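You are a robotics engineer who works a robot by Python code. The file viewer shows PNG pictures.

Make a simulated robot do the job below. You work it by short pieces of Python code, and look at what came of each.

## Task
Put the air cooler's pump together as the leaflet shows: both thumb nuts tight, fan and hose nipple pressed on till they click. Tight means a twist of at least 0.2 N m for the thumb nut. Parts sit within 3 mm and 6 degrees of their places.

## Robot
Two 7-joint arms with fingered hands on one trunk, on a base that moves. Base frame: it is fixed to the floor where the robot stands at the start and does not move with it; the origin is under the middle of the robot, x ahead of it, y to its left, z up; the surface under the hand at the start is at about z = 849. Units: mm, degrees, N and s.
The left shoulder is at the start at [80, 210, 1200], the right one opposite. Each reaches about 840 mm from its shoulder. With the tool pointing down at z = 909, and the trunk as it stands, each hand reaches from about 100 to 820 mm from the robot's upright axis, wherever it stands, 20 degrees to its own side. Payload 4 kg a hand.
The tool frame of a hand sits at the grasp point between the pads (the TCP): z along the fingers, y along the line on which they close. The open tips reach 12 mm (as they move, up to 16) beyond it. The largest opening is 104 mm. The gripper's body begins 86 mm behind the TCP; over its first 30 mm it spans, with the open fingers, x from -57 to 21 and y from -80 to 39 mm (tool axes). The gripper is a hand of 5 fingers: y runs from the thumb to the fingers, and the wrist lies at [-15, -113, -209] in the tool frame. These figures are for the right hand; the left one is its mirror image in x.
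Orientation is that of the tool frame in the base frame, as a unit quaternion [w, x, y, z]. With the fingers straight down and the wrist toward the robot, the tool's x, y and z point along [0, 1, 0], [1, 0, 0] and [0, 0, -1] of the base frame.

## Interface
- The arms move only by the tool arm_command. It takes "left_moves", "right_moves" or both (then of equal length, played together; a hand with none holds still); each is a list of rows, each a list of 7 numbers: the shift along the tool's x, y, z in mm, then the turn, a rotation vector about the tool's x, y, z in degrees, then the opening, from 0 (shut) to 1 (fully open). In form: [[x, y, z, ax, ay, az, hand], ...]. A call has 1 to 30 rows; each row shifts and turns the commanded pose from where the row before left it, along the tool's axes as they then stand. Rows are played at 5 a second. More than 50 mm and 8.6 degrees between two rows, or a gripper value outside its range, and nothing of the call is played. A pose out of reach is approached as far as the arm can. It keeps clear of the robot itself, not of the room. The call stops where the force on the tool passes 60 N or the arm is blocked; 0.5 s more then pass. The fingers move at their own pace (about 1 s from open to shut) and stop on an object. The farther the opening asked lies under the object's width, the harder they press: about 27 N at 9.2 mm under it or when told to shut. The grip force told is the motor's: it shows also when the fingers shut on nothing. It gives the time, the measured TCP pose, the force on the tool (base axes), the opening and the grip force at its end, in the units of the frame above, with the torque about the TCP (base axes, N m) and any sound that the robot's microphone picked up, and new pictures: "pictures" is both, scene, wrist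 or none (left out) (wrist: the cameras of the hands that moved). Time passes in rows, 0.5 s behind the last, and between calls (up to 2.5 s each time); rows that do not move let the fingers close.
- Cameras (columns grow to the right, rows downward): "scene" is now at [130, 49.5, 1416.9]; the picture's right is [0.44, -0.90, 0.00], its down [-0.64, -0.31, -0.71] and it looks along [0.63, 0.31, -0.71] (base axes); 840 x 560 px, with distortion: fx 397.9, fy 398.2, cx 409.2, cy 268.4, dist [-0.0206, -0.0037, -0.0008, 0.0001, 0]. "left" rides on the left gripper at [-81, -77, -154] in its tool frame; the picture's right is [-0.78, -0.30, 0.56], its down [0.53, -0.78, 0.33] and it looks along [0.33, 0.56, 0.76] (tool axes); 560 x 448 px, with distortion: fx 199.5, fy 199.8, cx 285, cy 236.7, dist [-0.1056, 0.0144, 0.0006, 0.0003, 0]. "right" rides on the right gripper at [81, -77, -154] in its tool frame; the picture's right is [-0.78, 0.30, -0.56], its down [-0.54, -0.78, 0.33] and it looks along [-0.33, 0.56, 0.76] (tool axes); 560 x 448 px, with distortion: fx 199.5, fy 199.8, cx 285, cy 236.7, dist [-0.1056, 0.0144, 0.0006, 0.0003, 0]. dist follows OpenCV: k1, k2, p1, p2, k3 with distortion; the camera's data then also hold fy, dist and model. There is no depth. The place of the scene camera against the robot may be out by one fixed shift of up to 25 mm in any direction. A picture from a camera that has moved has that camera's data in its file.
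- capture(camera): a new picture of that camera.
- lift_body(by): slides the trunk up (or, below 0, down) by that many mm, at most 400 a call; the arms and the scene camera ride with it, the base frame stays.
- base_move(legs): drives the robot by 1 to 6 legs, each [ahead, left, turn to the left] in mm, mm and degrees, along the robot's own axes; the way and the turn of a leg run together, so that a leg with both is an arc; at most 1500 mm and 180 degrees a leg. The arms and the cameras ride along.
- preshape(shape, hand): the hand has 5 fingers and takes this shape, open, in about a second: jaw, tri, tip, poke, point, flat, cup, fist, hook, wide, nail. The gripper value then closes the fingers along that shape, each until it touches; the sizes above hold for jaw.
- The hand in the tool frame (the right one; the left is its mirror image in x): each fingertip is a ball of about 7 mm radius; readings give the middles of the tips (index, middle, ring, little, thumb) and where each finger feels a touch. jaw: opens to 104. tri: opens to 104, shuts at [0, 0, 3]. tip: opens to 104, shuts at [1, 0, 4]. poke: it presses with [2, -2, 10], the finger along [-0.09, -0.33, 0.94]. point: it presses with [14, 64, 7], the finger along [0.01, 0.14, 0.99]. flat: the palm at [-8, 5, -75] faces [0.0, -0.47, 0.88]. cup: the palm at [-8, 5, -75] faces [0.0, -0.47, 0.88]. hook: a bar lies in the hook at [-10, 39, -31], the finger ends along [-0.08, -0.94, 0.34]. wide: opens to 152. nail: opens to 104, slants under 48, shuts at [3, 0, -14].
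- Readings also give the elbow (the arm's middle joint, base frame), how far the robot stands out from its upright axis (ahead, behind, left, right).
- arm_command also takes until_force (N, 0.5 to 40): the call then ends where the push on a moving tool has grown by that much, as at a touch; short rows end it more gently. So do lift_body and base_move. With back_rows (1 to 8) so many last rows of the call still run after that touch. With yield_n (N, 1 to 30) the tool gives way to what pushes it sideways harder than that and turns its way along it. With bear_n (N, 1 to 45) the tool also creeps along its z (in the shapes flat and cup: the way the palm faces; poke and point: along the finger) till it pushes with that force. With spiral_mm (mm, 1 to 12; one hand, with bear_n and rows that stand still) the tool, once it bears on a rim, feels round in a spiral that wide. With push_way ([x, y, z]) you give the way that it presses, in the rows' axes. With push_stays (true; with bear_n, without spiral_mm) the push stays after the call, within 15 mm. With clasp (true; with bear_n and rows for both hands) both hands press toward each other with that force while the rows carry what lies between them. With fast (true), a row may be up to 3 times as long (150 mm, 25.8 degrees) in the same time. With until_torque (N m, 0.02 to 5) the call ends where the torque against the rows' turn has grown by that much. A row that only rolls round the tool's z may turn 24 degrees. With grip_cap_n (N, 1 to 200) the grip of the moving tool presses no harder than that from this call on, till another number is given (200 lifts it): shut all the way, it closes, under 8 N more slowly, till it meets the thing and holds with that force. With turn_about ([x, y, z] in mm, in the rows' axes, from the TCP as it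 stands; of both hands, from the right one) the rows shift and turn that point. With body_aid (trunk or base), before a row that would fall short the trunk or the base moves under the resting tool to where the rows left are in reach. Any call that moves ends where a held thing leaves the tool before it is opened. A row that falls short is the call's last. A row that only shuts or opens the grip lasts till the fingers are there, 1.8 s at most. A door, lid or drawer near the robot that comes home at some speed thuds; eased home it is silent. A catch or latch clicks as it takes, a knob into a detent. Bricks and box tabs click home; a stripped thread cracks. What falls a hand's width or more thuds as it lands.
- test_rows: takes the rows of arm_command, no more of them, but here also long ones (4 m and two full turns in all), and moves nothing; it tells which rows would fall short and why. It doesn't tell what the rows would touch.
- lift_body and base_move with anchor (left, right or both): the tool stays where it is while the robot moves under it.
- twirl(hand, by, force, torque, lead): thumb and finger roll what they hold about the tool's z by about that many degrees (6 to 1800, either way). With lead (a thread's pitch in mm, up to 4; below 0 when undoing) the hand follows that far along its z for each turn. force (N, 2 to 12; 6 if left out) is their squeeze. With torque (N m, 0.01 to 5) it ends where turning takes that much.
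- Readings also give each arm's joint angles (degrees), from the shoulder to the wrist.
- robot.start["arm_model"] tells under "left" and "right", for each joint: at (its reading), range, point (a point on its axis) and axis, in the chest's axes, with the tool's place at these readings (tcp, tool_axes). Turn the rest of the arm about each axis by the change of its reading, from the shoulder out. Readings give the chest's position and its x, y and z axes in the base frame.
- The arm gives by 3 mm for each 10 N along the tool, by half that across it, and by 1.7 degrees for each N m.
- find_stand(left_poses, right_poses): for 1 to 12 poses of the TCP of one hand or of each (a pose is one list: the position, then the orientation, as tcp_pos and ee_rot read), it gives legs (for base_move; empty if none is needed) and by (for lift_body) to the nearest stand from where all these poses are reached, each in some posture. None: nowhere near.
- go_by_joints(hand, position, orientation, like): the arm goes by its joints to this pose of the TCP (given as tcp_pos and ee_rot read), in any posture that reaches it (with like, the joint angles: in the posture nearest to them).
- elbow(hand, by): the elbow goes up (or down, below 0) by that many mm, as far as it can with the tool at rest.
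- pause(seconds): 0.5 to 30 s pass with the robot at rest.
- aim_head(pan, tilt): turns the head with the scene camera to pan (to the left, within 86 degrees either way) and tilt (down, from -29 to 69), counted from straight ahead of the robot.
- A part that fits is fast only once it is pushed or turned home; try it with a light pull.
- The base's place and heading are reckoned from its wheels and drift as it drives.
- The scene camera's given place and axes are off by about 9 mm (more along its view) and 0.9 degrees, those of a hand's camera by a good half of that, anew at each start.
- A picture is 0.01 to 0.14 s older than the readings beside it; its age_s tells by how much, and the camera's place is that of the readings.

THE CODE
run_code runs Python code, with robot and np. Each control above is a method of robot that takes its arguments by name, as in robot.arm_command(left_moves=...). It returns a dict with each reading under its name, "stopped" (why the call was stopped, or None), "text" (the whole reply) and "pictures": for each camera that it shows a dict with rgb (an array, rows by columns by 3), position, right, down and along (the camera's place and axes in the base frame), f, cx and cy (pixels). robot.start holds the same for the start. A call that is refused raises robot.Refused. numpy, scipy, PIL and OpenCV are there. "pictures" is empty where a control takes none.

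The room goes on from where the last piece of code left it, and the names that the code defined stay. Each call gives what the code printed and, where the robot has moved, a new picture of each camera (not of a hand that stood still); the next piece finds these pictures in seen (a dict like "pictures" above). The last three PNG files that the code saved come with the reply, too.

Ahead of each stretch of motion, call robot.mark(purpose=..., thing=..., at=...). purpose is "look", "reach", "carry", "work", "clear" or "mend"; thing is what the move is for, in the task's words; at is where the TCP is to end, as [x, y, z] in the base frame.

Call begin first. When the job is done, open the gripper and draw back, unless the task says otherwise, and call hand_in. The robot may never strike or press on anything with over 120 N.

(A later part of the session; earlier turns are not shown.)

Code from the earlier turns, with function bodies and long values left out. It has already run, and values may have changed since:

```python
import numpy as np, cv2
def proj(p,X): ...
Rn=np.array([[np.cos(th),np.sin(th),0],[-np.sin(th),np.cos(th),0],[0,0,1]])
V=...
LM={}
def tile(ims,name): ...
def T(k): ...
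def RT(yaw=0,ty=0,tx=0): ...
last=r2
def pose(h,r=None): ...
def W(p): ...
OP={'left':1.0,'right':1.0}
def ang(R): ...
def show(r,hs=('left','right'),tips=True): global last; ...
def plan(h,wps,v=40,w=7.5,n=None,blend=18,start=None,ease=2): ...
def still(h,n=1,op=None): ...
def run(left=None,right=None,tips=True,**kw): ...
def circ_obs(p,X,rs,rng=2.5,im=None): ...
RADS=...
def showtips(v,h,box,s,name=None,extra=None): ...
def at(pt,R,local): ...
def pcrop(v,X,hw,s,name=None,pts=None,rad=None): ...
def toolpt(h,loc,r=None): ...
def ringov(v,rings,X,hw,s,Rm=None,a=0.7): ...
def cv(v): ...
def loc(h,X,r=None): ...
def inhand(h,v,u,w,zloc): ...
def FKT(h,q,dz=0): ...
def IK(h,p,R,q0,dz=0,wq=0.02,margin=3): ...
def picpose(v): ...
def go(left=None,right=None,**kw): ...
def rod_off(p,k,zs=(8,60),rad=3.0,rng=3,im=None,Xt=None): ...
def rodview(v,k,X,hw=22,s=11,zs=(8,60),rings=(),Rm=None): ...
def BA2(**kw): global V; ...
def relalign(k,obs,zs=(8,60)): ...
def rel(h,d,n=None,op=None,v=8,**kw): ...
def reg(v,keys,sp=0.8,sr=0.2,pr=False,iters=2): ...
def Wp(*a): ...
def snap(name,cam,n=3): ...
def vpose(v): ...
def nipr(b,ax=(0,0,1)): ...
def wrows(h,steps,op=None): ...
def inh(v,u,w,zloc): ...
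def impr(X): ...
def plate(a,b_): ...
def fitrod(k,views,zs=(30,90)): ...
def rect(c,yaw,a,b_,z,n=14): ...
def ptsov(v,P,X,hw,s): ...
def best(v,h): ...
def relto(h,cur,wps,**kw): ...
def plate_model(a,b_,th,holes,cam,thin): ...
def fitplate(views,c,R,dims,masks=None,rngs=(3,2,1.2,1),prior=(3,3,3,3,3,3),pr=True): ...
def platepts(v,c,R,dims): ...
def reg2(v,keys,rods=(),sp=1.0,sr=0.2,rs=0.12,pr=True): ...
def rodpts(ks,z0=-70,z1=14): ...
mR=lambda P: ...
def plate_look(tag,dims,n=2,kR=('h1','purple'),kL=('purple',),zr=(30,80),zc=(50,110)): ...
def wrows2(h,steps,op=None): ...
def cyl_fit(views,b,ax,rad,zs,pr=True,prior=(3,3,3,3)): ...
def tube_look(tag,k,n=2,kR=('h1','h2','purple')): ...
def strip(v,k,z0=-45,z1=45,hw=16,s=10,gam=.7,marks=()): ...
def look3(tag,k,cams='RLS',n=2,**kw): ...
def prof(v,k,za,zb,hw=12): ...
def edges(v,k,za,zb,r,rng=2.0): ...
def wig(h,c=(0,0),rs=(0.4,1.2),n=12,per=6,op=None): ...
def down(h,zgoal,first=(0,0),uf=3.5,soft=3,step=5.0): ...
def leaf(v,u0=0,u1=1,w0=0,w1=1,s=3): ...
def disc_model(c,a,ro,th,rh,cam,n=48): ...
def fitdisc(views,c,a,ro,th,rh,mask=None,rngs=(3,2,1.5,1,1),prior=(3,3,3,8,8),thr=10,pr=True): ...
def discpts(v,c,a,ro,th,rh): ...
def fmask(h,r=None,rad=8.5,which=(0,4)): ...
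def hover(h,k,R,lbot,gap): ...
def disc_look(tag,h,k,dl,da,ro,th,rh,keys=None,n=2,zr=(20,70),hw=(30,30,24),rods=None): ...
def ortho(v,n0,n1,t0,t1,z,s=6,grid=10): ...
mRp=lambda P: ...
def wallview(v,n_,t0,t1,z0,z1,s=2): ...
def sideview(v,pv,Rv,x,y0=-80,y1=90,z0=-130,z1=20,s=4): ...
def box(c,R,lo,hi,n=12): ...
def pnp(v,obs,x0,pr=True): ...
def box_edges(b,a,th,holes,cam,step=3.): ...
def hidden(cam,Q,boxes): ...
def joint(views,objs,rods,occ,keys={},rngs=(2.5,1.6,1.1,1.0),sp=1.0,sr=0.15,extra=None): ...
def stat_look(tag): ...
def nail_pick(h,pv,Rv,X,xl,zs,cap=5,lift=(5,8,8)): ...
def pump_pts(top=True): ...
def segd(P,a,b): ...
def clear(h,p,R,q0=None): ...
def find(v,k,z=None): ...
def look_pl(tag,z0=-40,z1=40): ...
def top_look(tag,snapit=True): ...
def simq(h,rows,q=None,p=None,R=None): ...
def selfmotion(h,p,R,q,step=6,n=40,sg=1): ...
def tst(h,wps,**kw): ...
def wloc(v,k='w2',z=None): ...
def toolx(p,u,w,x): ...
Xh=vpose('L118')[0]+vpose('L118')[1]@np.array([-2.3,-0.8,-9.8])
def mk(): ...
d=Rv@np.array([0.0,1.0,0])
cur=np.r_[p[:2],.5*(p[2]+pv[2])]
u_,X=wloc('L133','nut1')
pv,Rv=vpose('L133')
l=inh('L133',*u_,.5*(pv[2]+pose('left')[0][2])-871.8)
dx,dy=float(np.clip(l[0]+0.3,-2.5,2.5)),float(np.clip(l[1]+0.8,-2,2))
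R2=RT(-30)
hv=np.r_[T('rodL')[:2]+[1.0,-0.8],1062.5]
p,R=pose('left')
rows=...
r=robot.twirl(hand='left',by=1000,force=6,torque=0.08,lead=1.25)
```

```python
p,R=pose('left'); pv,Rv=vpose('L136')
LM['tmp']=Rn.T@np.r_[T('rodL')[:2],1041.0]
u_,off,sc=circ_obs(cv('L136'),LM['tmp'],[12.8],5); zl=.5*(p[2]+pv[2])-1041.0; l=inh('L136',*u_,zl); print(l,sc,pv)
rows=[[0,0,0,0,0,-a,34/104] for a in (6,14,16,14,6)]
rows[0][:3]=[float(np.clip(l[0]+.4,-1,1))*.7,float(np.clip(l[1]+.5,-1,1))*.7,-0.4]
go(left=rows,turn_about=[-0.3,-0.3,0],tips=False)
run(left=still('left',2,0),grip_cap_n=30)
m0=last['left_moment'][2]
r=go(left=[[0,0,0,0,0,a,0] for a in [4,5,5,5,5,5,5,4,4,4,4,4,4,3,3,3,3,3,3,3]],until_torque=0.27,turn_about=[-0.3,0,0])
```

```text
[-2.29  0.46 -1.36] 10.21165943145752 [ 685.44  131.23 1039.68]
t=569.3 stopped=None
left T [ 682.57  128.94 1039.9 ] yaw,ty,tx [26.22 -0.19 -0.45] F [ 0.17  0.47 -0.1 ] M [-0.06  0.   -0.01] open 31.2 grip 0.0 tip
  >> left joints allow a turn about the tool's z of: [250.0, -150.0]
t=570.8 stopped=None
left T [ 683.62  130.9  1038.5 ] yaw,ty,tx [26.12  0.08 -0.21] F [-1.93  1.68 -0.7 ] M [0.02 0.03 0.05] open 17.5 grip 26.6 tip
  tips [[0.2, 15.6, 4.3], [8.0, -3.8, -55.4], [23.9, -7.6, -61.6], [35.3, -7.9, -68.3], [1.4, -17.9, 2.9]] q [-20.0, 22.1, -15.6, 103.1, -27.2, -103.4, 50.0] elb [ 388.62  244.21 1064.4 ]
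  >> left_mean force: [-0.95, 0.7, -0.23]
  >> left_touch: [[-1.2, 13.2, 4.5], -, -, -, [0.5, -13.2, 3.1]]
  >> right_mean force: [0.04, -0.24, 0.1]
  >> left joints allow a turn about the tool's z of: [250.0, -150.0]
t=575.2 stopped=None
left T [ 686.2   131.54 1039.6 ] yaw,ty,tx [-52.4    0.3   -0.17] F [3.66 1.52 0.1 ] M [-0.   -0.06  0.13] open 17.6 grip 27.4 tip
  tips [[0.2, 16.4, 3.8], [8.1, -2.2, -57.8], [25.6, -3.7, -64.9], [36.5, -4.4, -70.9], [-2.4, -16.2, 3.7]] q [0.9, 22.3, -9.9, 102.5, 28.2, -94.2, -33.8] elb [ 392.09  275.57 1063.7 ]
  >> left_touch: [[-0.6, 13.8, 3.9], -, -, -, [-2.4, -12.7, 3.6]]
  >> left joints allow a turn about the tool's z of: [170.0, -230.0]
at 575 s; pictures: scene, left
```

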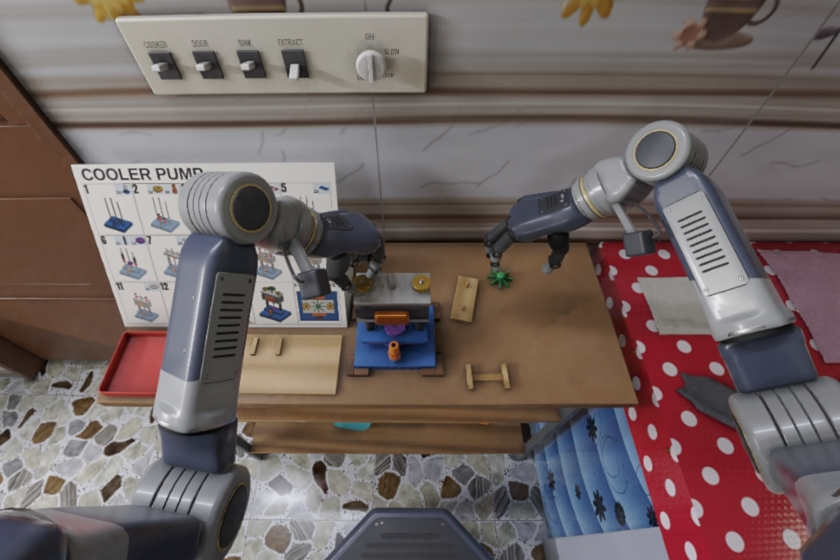

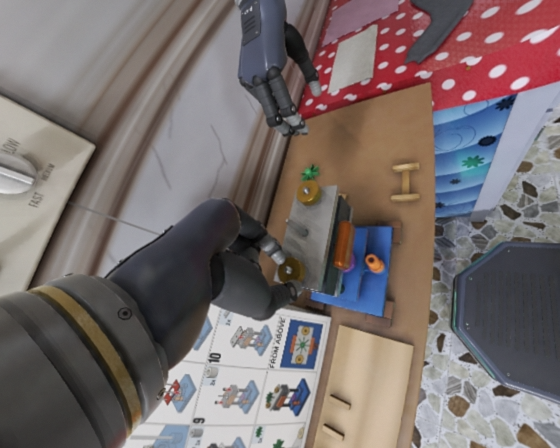

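```python
run(left=still('left',1,32),tips=False)
rows=[[0,0,0,0,0,-a,32/104] for a in (7,16,18,18,14,5)]
rows[0][:3]=list(map(float,pose('left')[1].T@np.array([0.4,0.6,0.4])))
go(left=rows,turn_about=[-0.5,-0.3,0],tips=False)
run(left=still('left',2,0),grip_cap_n=30)
m0=last['left_moment'][2]
r=go(left=[[0,0,0,0,0,a,0] for a in [4,5,5,5,5,4,4,4]+[3]*14],until_torque=0.28,turn_about=[-0.5,0,0])
```

```text
t=577.6 stopped=None
left T [ 686.06  131.16 1039.6 ] yaw,ty,tx [-52.3    0.29  -0.42] F [ 0.25 -0.2   0.6 ] M [0.   0.01 0.01] open 32.0 grip 0.2 tip
  >> left_mean force: [0.16, 0.38, -0.49]
  >> right_mean force: [0.19, -0.23, -0.01]
  >> left joints allow a turn about the tool's z of: [170.0, -230.0]
t=579.2 stopped=None
left T [ 684.32  130.21 1040.9 ] yaw,ty,tx [25.5  -0.3  -0.49] F [-0.67  0.78  1.  ] M [0.01 0.01 0.02] open 32.0 grip 0.1 tip
  >> left joints allow a turn about the tool's z of: [250.0, -150.0]
t=580.7 stopped=None
left T [ 684.59  130.64 1040.9 ] yaw,ty,tx [25.25 -0.23 -0.34] F [ 0.14  0.37 -0.2 ] M [ 0.02 -0.02  0.07] open 16.7 grip 27.1 tip
  tips [[0.2, 15.1, 4.4], [8.2, -2.9, -53.5], [25.0, -7.1, -62.5], [36.0, -8.0, -67.5], [-1.1, -18.4, 2.6]] q [-20.1, 21.8, -15.1, 103.6, -26.9, -102.7, 49.1] elb [ 384.77  241.91 1061.4 ]
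  >> left_mean force: [0.13, 0.43, 0.22]
  >> left_touch: [[-1.2, 11.9, 4.0], -, -, -, [-0.1, -15.5, 3.0]]
  >> right_mean force: [-0.05, -0.03, -0.07]
  >> left joints allow a turn about the tool's z of: [250.0, -150.0]
t=585.8 stopped=stopped in row 20 (left hand): the held thing left the tool; the commanded pose is now the measured one
left T [ 689.97  133.33 1041.3 ] yaw,ty,tx [-44.28   0.67  -0.44] F [6.19 2.28 3.2 ] M [-0.02 -0.   -0.03] open 7.0 grip 4.1 tip
  tips [[-0.5, 11.8, 3.9], [9.0, -3.2, -47.5], [24.8, -7.1, -56.4], [36.1, -8.2, -62.1], [7.1, -3.4, 0.4]] q [-0.8, 20.8, -9.6, 104.9, 22.6, -91.9, -26.3] elb [ 386.38  269.7  1060.7 ]
  >> left_touch: [-, -, -, -, [0.3, -7.3, 1.4]]
  >> left joints allow a turn about the tool's z of: [180.0, -220.0]
  >> stopped in row 20 (left hand): the held thing left the tool; the commanded pose is now the measured one
at 586 s; pictures: scene, left
```

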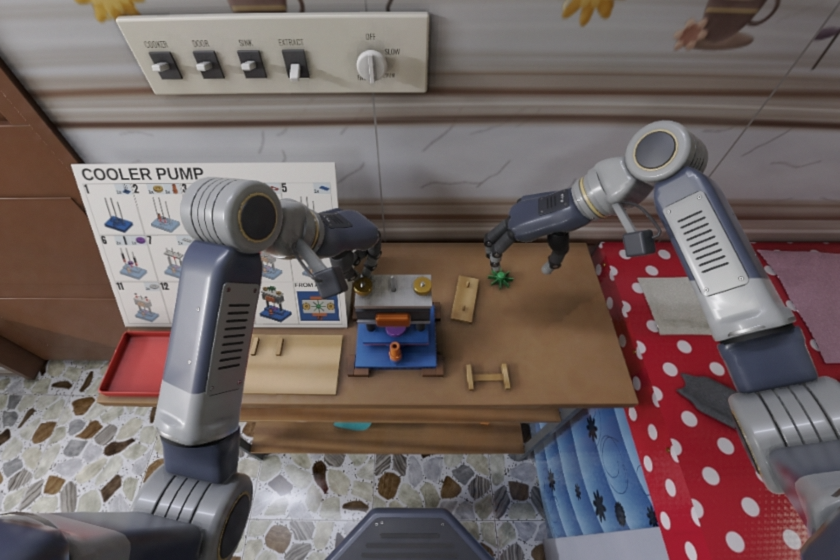

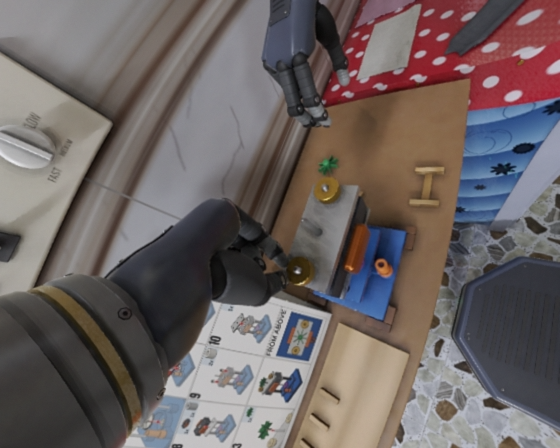

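```python
robot.mark(purpose='mend',thing='second thumb nut',at=W(pose('left')[0]))
run(left=[[0,0,0,0,0,0,o/104] for o in (12,17,22,27,32,36)])
look3('137','rodL',cams='LRS',n=2,z0=-25,z1=40,hw=22,s=13)
tile([ringov('S137',[],Rn.T@np.array([684,87,900.]),70,6),ringov('S132',[],Rn.T@np.array([684,87,900.]),70,6)],'b.png')
```

```text
t=589.8 stopped=None
left T [ 688.87  131.82 1042.2 ] yaw,ty,tx [-44.28   0.64  -0.28] F [ 0.5  -0.08 -0.1 ] M [ 0.02  0.   -0.02] open 35.7 grip 0.1 tip
  tips [[0.3, 23.7, 3.6], [9.0, -3.2, -47.5], [23.7, -7.0, -56.3], [36.1, -8.2, -62.1], [-1.1, -24.4, 2.9]] q [-0.8, 21.0, -9.6, 104.8, 22.7, -92.1, -26.3] elb [ 385.84  269.69 1061.5 ]
  >> left_mean force: [2.14, 1.0, 1.32]
  >> right_mean force: [-0.04, 0.03, 0.13]
  >> left joints allow a turn about the tool's z of: [180.0, -220.0]
L137 right of picture = (n,t) [ 0.02 -1.  ]
R137 right of picture = (n,t) [ 0.99 -0.16]
S137 right of picture = (n,t) [ 0.23 -0.97]
crop 324 256 6
crop 324 256 6
at 590 s; pictures: scene, left, a.png, b.png
```

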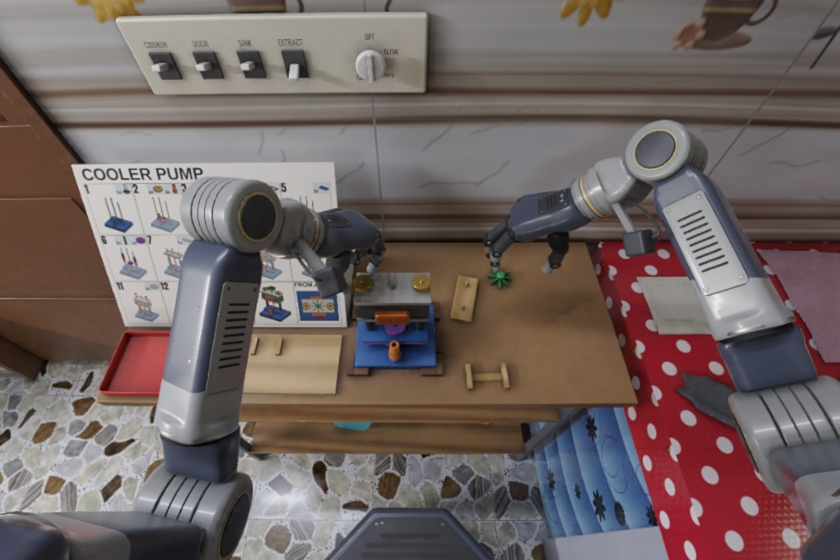

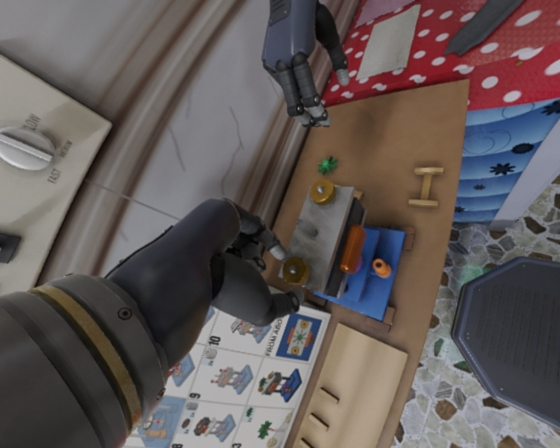

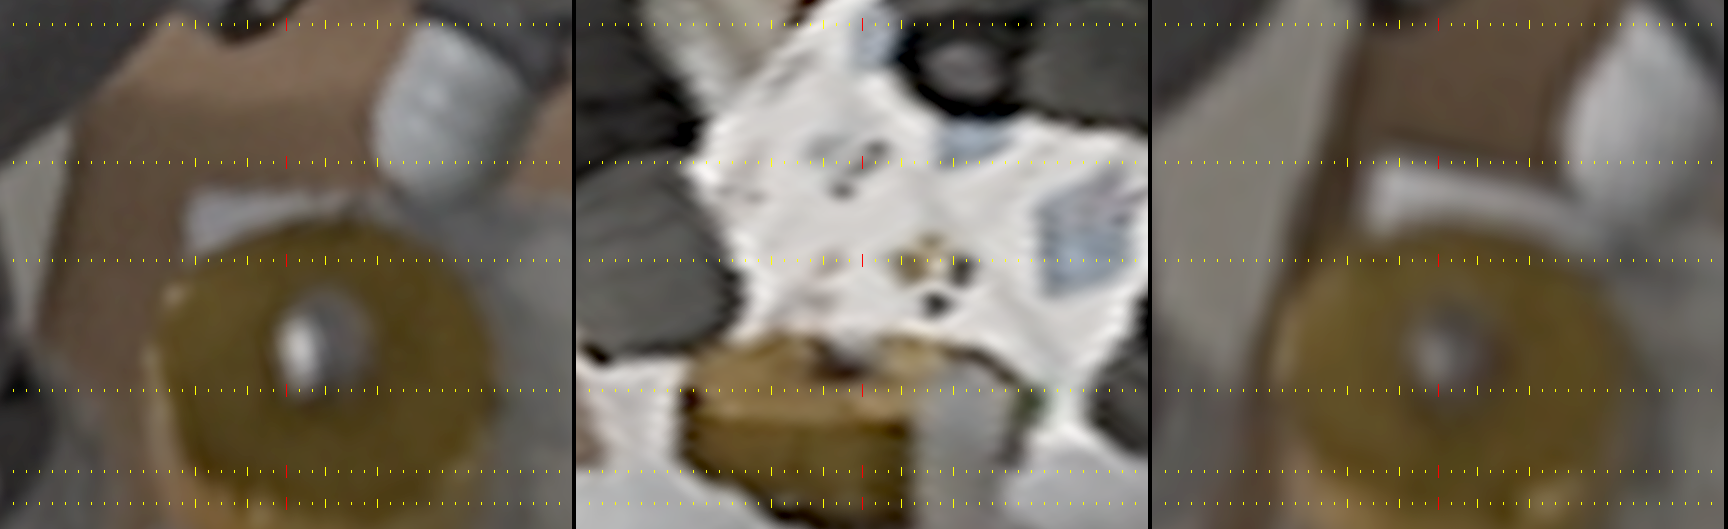

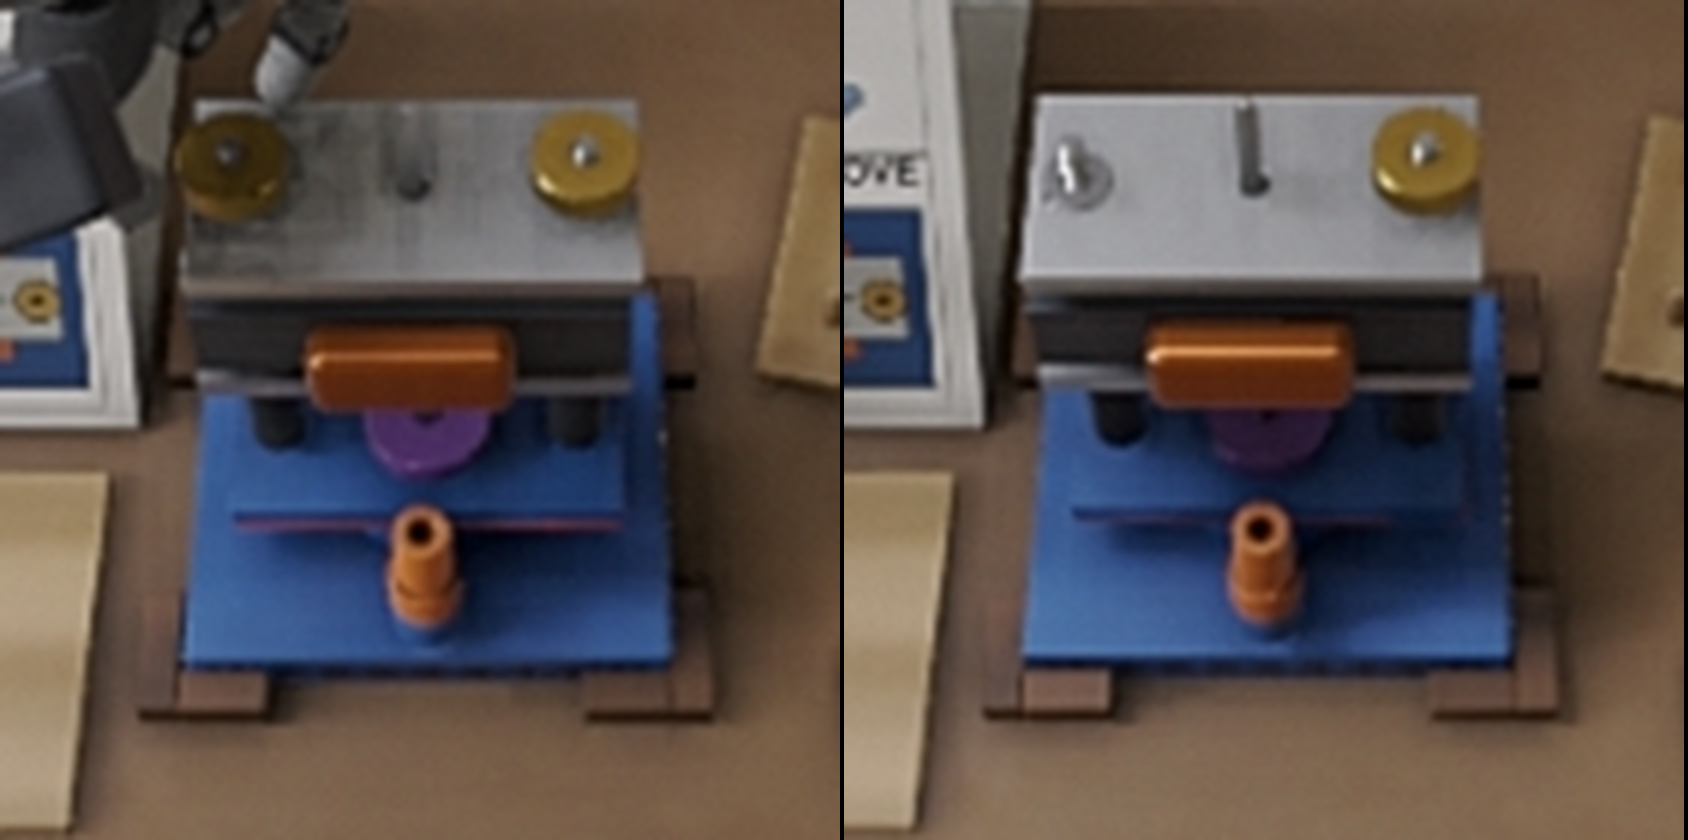

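```python
def nutloc(v,rod):
    p,R=pose('left'); pv,Rv=vpose(v)
    LM['tmp']=Rn.T@np.r_[T(rod)[:2]+[0,-2],1041.0]
    u_,off,sc=circ_obs(cv(v),LM['tmp'],[12.8],5); zl=.5*(p[2]+pv[2])-1041.0; l=inh(v,*u_,zl); print('nut in tool',l,'score %.1f'%sc,pv); return l,u_
l,u_=nutloc('L137','rodL'); p,R=pose('left'); Xn=p+R@l; Rt=RT(-14); tg=at(Xn,Rt,[-0.3,-0.5,0]); tg[2]=1040.3
robot.mark(purpose='work',thing='second thumb nut',at=W(tg))
go(left=plan('left',[(tg,Rt,34)],n=5))
snap('L138','left'); l,u_=nutloc('L138','rodL')
pv,Rv=vpose('L138'); Xh=pv+Rv@l
tile([ringov('L138',[(Rn.T@Xh,12.8),(Rn.T@Xh,3)],Rn.T@Xh,40,9),ringov('L125',[],Rn.T@(vpose('L125')[0]),40,9)],'a.png')
```

```text
nut in tool [-8.4  -0.77  1.12] score 9.7 [ 689.97  132.33 1042.03]
Traceback (most recent call last):
  File "code230", line 8, in <module>
    go(left=plan('left',[(tg,Rt,34)],n=5))
    ~~^^^^^^^^^^^^^^^^^^^^^^^^^^^^^^^^^^^^
  File "code32", line 8, in go
    return run(left,right,**kw)
  File "code14", line 50, in run
    r=robot.arm_command(**a,**kw)
Refused: row 3 steps farther than a row can; nothing moved
at 590 s; pictures: scene
```

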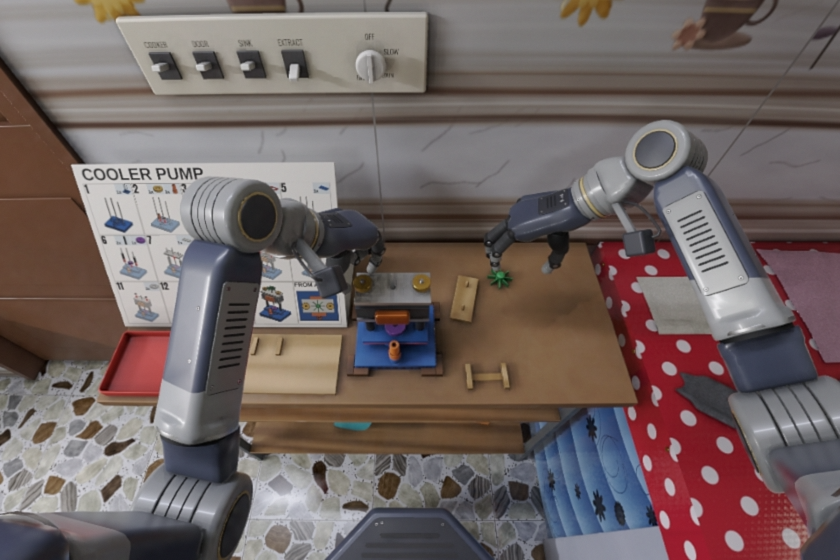

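```python
go(left=plan('left',[(tg,Rt,35)],n=6))
snap('L138','left'); l,u_=nutloc('L138','rodL')
pv,Rv=vpose('L138'); Xh=pv+Rv@l
tile([ringov('L138',[(Rn.T@Xh,12.8),(Rn.T@Xh,3)],Rn.T@Xh,40,9),ringov('L125',[],Rn.T@(vpose('L125')[0]),40,9)],'a.png')
```

```text
t=591.2 stopped=None
left T [ 681.88  125.68 1040.3 ] yaw,ty,tx [-14.13  -0.32   0.02] F [0.07 0.19 0.5 ] M [ 0.01 -0.    0.01] open 36.6 grip 0.0 tip
  tips [[-0.2, 25.3, 3.9], [9.0, -3.6, -47.1], [25.0, -7.0, -54.7], [36.4, -8.5, -60.9], [0.1, -26.4, 2.0]] q [-9.3, 16.4, -12.4, 110.2, -1.1, -89.3, 7.8] elb [ 362.33  264.15 1056.  ]
  >> left joints allow a turn about the tool's z of: [210.0, -190.0]
nut in tool [ 1.98  1.46 -2.08] score 14.6 [ 682.56  126.14 1037.54]
crop 242 231 9
crop 245 232 9
at 591 s; pictures: scene, left, a.png
```

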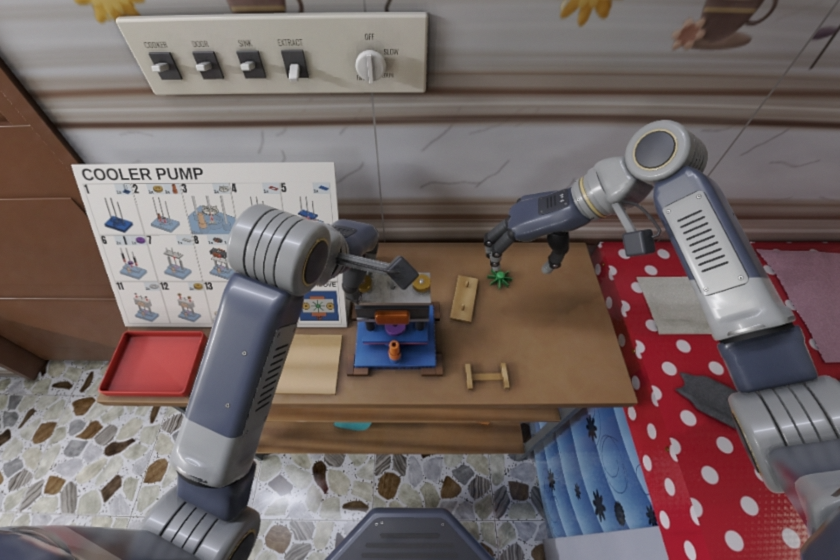

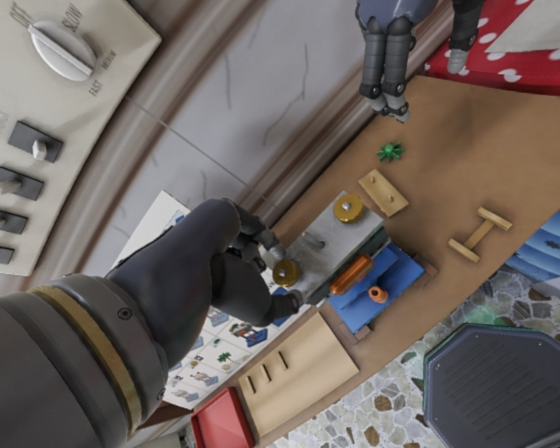

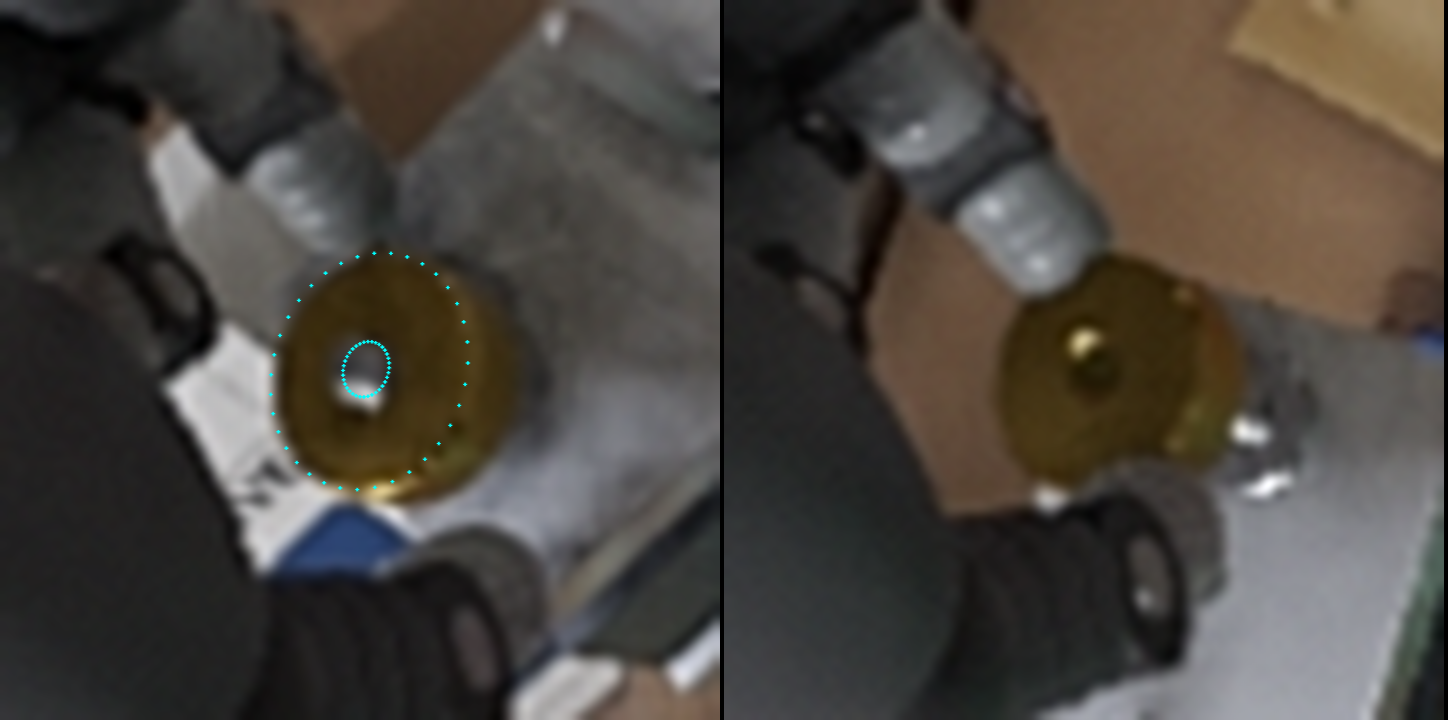

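```python
run(left=[[2.0,1.8,-0.8,0,0,0,31/104]]+still('left',3,0),grip_cap_n=30)
F=pose('left')[1].T@(Rn@np.array(last['left_contact_force'])); print('F tool',F)
m0=last['left_moment'][2]
for k in range(3):
    r=go(left=[[0,0,0,0,0,a,0] for a in [3,3,3,3]],until_torque=float(max(0.05,0.33-last['left_moment'][2])),turn_about=[-0.3,0,0])
    Fn=np.hypot(*last['left_contact_force'][:2])
    if r['stopped'] or last['left_moment'][2]>0.3 or Fn>3 or abs(last['left_fingertips'][4][0])>4: break
```

```text
t=593.0 stopped=None
left T [ 682.27  127.56 1039.6 ] yaw,ty,tx [-14.37  -0.24   0.09] F [ 0.57  0.11 -0.2 ] M [ 0.   -0.04 -0.02] open 20.2 grip 27.3 tip
  tips [[0.3, 17.2, 3.4], [8.1, -4.2, -55.4], [25.8, -7.0, -62.9], [36.6, -6.6, -68.3], [0.3, -16.2, 2.8]] q [-9.0, 16.7, -12.3, 110.0, -0.8, -89.5, 7.3] elb [ 363.35  263.45 1054.1 ]
  >> left_mean force: [0.77, -0.01, -0.02]
  >> left_touch: [[-0.1, 13.8, 3.4], -, -, -, [0.1, -12.9, 1.5]]
  >> right_mean force: [0.17, -0.29, -0.08]
  >> left joints allow a turn about the tool's z of: [210.0, -190.0]
F tool [0.25 0.53 0.2 ]
t=594.1 stopped=None
left T [ 684.86  129.37 1040.4 ] yaw,ty,tx [-25.72  -0.01   0.32] F [1.24 1.89 1.  ] M [0.05 0.03 0.14] open 20.3 grip 26.7 tip
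  tips [[0.3, 17.2, 3.4], [8.0, -2.4, -58.7], [24.7, -4.6, -66.7], [36.7, -5.2, -71.5], [-2.7, -17.4, 2.7]] q [-6.0, 17.6, -11.2, 109.0, 8.1, -89.6, -5.4] elb [ 369.31  264.86 1058.4 ]
  >> left_touch: [[-1.5, 13.8, 3.4], -, -, -, [-1.8, -13.1, 2.2]]
  >> left joints allow a turn about the tool's z of: [200.0, -200.0]
t=595.2 stopped=None
left T [ 685.24  129.23 1040.5 ] yaw,ty,tx [-37.54  -0.09   0.07] F [ 1.52  2.64 -0.2 ] M [ 0.03 -0.    0.24] open 19.8 grip 27.4 tip
  tips [[-0.3, 17.1, 3.9], [8.0, -2.4, -58.7], [25.0, -3.7, -64.2], [36.7, -5.2, -71.5], [-2.5, -16.7, 1.8]] q [-2.9, 19.1, -10.2, 106.9, 17.5, -90.8, -18.4] elb [ 377.4   272.52 1057.9 ]
  >> left_touch: [[-1.2, 13.7, 4.0], -, -, -, [-1.9, -12.8, 2.1]]
  >> left joints allow a turn about the tool's z of: [190.0, -210.0]
at 595 s; pictures: scene, left
```

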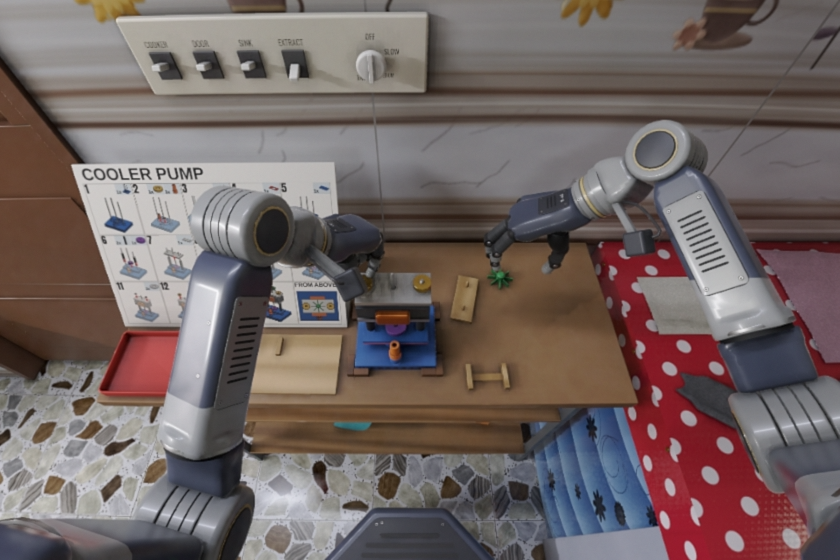

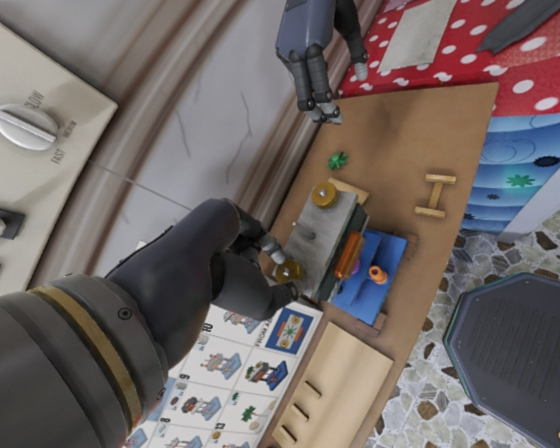

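```python
r=go(left=[[0.6,0,0,0,0,2,0],[0.5,0,0,0,0,3,0],[0.3,0,0,0,0,3,0],[0,0,0,0,0,2,0]]+still('left',2),until_torque=0.1,turn_about=[-0.3,0,0])
```

```text
t=596.4 stopped=None
left T [ 685.67  128.96 1039.5 ] yaw,ty,tx [-47.78   0.02   0.26] F [0.29 1.07 0.4 ] M [ 0.02 -0.02  0.24] open 19.8 grip 27.3 tip
  tips [[-0.3, 17.1, 3.9], [8.0, -2.4, -58.7], [25.0, -3.7, -64.2], [36.7, -5.2, -71.5], [-2.0, -17.0, 1.7]] q [-0.7, 21.4, -9.7, 103.8, 24.8, -93.3, -28.8] elb [ 386.96  274.39 1062.2 ]
  >> left_mean force: [-1.19, 1.21, 0.29]
  >> left_touch: [[-0.8, 14.5, 3.7], -, -, -, [-0.4, -12.6, 1.8]]
  >> right_mean force: [0.56, -0.29, 0.25]
  >> left joints allow a turn about the tool's z of: [170.0, -220.0]
at 596 s; pictures: scene, left
```

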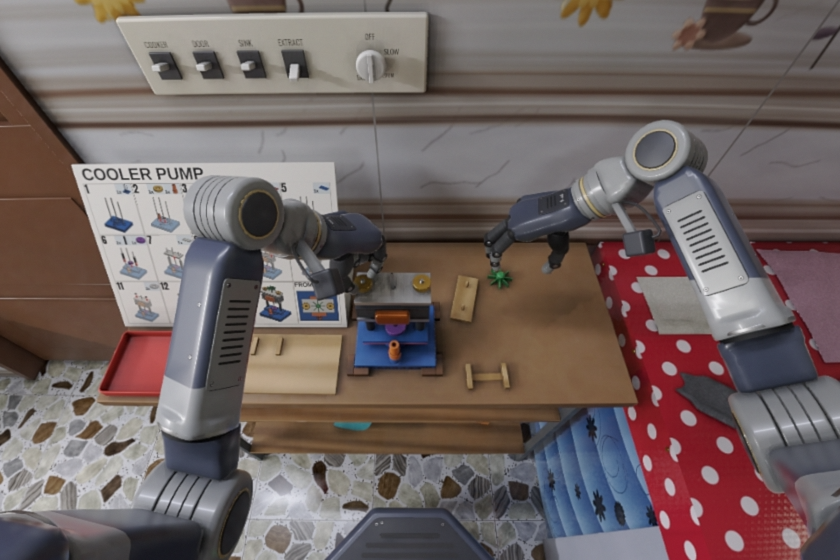

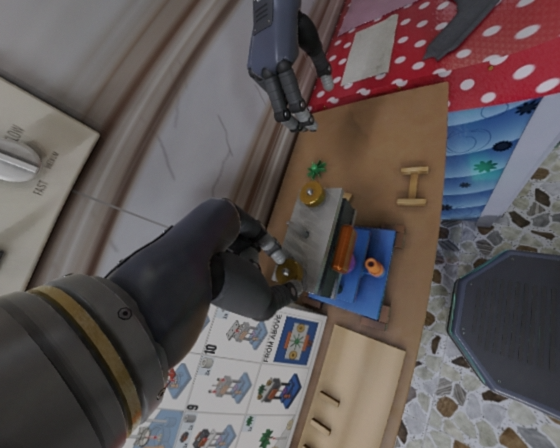

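```python
r=go(left=[[0.2,-0.2,0,0,0,3,0],[0.2,-0.2,0,0,0,3,0],[0,0,0,0,0,3,0],[0,0,0,0,0,3,0],[0,0,0,0,0,2,0]],until_torque=0.1,turn_about=[-0.3,0,0])
ms=[last['left_moment'][2]]
for i in range(4):
    c=robot.capture(camera='left'); 
    if 'left_moment' in c: ms.append(c['left_moment'][2])
print(ms)
```

```text
t=598.0 stopped=None
left T [ 685.53  129.44 1039.5 ] yaw,ty,tx [-61.52  -0.26  -0.01] F [ 1.53 -0.47  0.  ] M [-0.   -0.06  0.34] open 19.8 grip 27.0 tip
  tips [[0.5, 17.7, 3.6], [8.0, -2.4, -58.7], [25.0, -3.7, -64.2], [36.7, -5.2, -71.5], [0.2, -16.8, 2.5]] q [1.7, 24.8, -9.4, 98.9, 33.5, -97.5, -41.7] elb [ 407.56  276.42 1068.5 ]
  >> left_touch: [[-0.9, 13.7, 4.6], -, -, -, [0.9, -12.3, 1.6]]
  >> left joints allow a turn about the tool's z of: [160.0, -240.0]
[0.34]
at 598 s; pictures: scene, left
```

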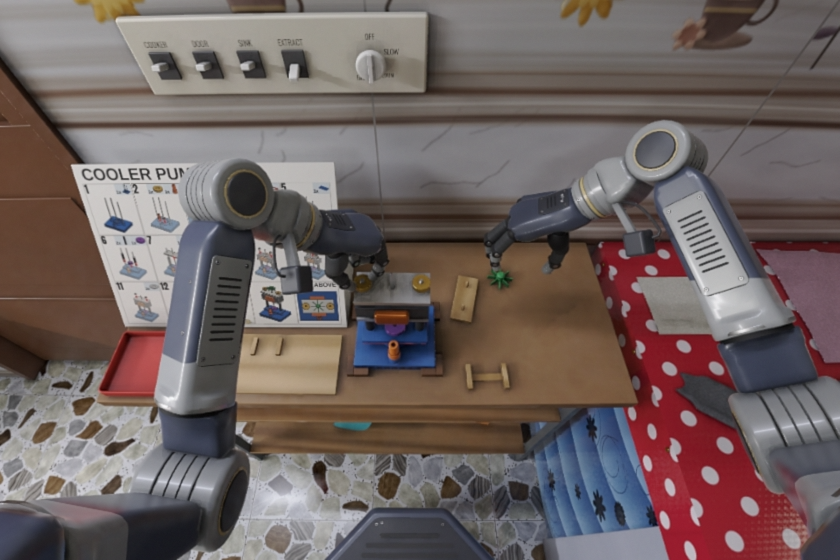

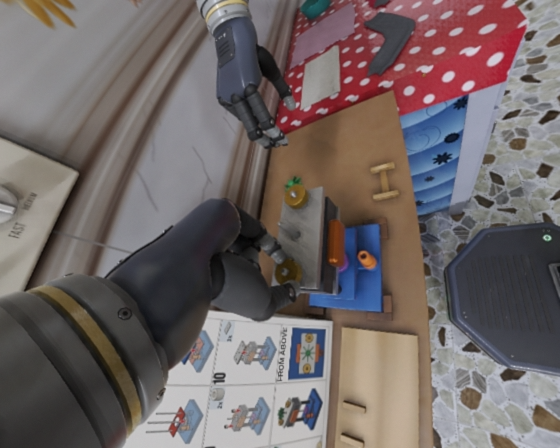

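```python
Xf=LM['fan']; print(T('fan'),RADS.get('fan'))
c=[]
for k,(p,cam,st) in V.items():
    u=proj(p,Xf)[0]; d=Xf-np.array(p['position']); 
    if d@np.array(p['along'])>0 and 20<u[0]<p['rgb'].shape[1]-20 and 20<u[1]<p['rgb'].shape[0]-20:
        x,y=np.int32(u); g=p['rgb'][y-12:y+12,x-12:x+12].astype(int); gr=((g[...,1]>g[...,0]+15)&(g[...,1]>g[...,2]+10)).sum()
        c.append((gr,k,np.linalg.norm(d),Rn@np.array(p['position'])))
c.sort(key=lambda a:-a[0]); 
for a in c[:10]: print(a)
seenk=[]; ims=[]
for a in c:
    if all(np.linalg.norm(a[3]-b)>60 for b in seenk) and len(ims)<4: seenk.append(a[3]); ims.append(ringov(a[1],[],Xf,24,10))
tile(ims,'a.png')
tile([leaf('L117',0.35,1.0,0.65,1.0,s=5),],'b.png')
```

```text
[ 812.96 -118.66  872.43] None
(np.int64(498), 'R80', np.float64(175.16312710383784), array([ 727.63,  -93.95, 1023.4 ]))
(np.int64(494), 'R79', np.float64(164.02269124127469), array([ 732.69,  -94.98, 1013.5 ]))
(np.int64(433), 'R74', np.float64(158.5783162530228), array([ 762.95, -146.07, 1020.4 ]))
(np.int64(397), 'R73', np.float64(185.67303797519014), array([ 756.56, -146.04, 1047.2 ]))
(np.int64(374), 'R75', np.float64(194.6331215346857), array([ 752.72, -147.17, 1055.3 ]))
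(np.int64(338), 'R55', np.float64(254.2077427213697), array([ 681.5 ,  -46.22, 1077.6 ]))
(np.int64(310), 'R64', np.float64(251.16190584012563), array([ 627.68, -168.52, 1034.5 ]))
(np.int64(303), 'R65', np.float64(237.527427206996), array([ 630.3 , -170.36, 1015.2 ]))
(np.int64(299), 'R58', np.float64(443.3542829664201), array([ 564.79,  128.78, 1144.  ]))
(np.int64(299), 'R66', np.float64(253.43579038191524), array([ 628.31, -168.55, 1038.7 ]))
crop 148 348 10
crop 121 222 10
crop 272 312 10
crop 199 108 10
at 598 s; pictures: a.png, b.png
```

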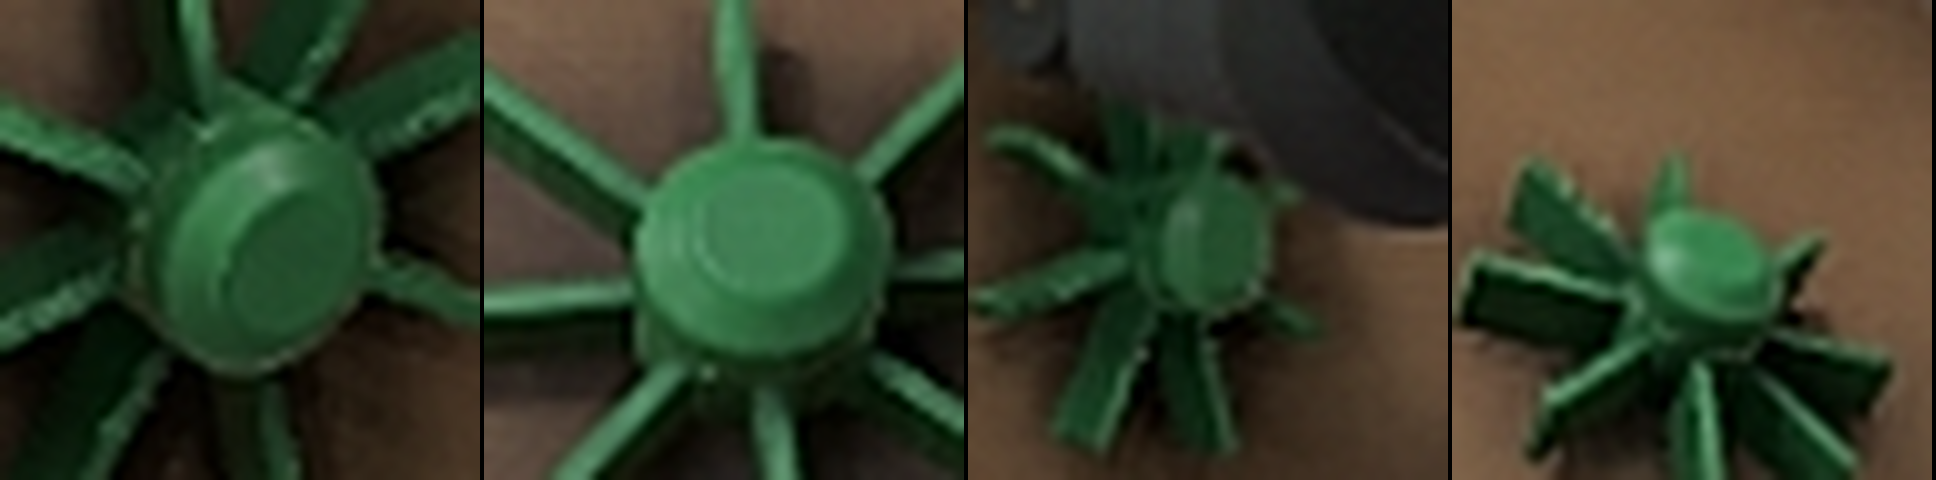

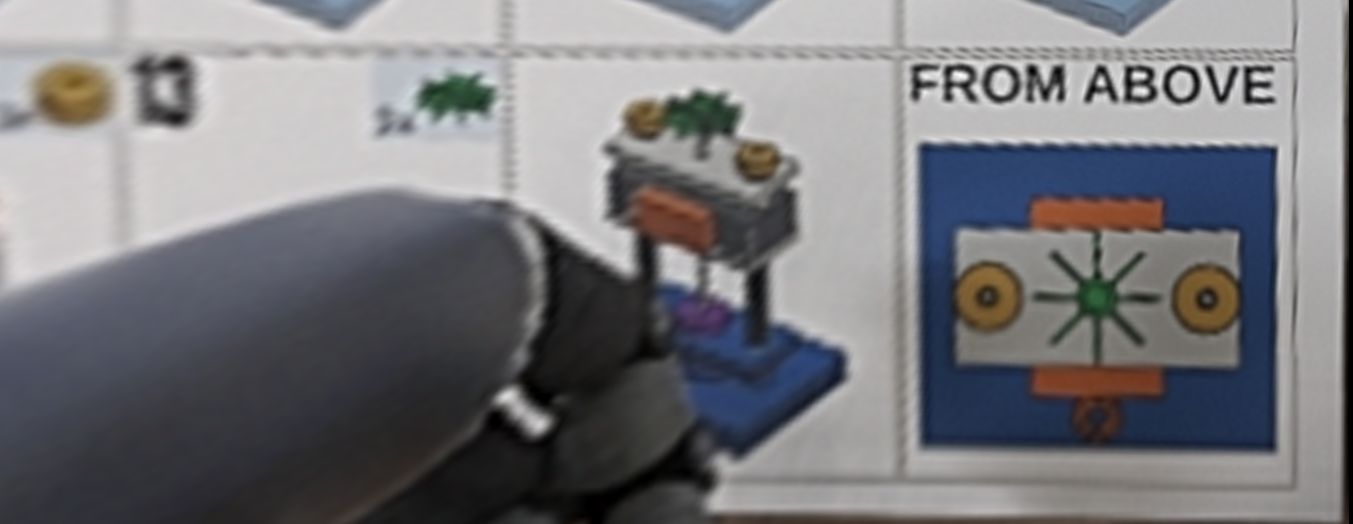

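```python
def fanpts(c,a0,z0,z1,r1=26.5,rh=8.8,ztop=872.5):
    P=[]
    for k in range(8):
        a=np.radians(a0+45*k); e=np.array([np.cos(a),np.sin(a),0])
        for r in np.arange(10,r1+.1,2.06): P.append(np.r_[c,z1]+r*e)
        for z in np.linspace(z0,z1,5): P.append(np.r_[c,z]+r1*e)
    for a in np.radians(np.arange(0,360,20)): P.append(np.r_[c+5.5*np.array([np.cos(a),np.sin(a)]),ztop])
    return np.array(P)@Rn
tile([ortho(v,778,848,-154,-84,864,s=7) for v in ('R74','R80','R65')],'a.png')
tile([ringov(v,[],Xf-[0,0,8],42,7) for v in ('R74','R80','R65')],'b.png')
```

```text
crop 102 208 7
crop 125 326 7
crop 184 83 7
at 598 s; pictures: a.png, b.png
```

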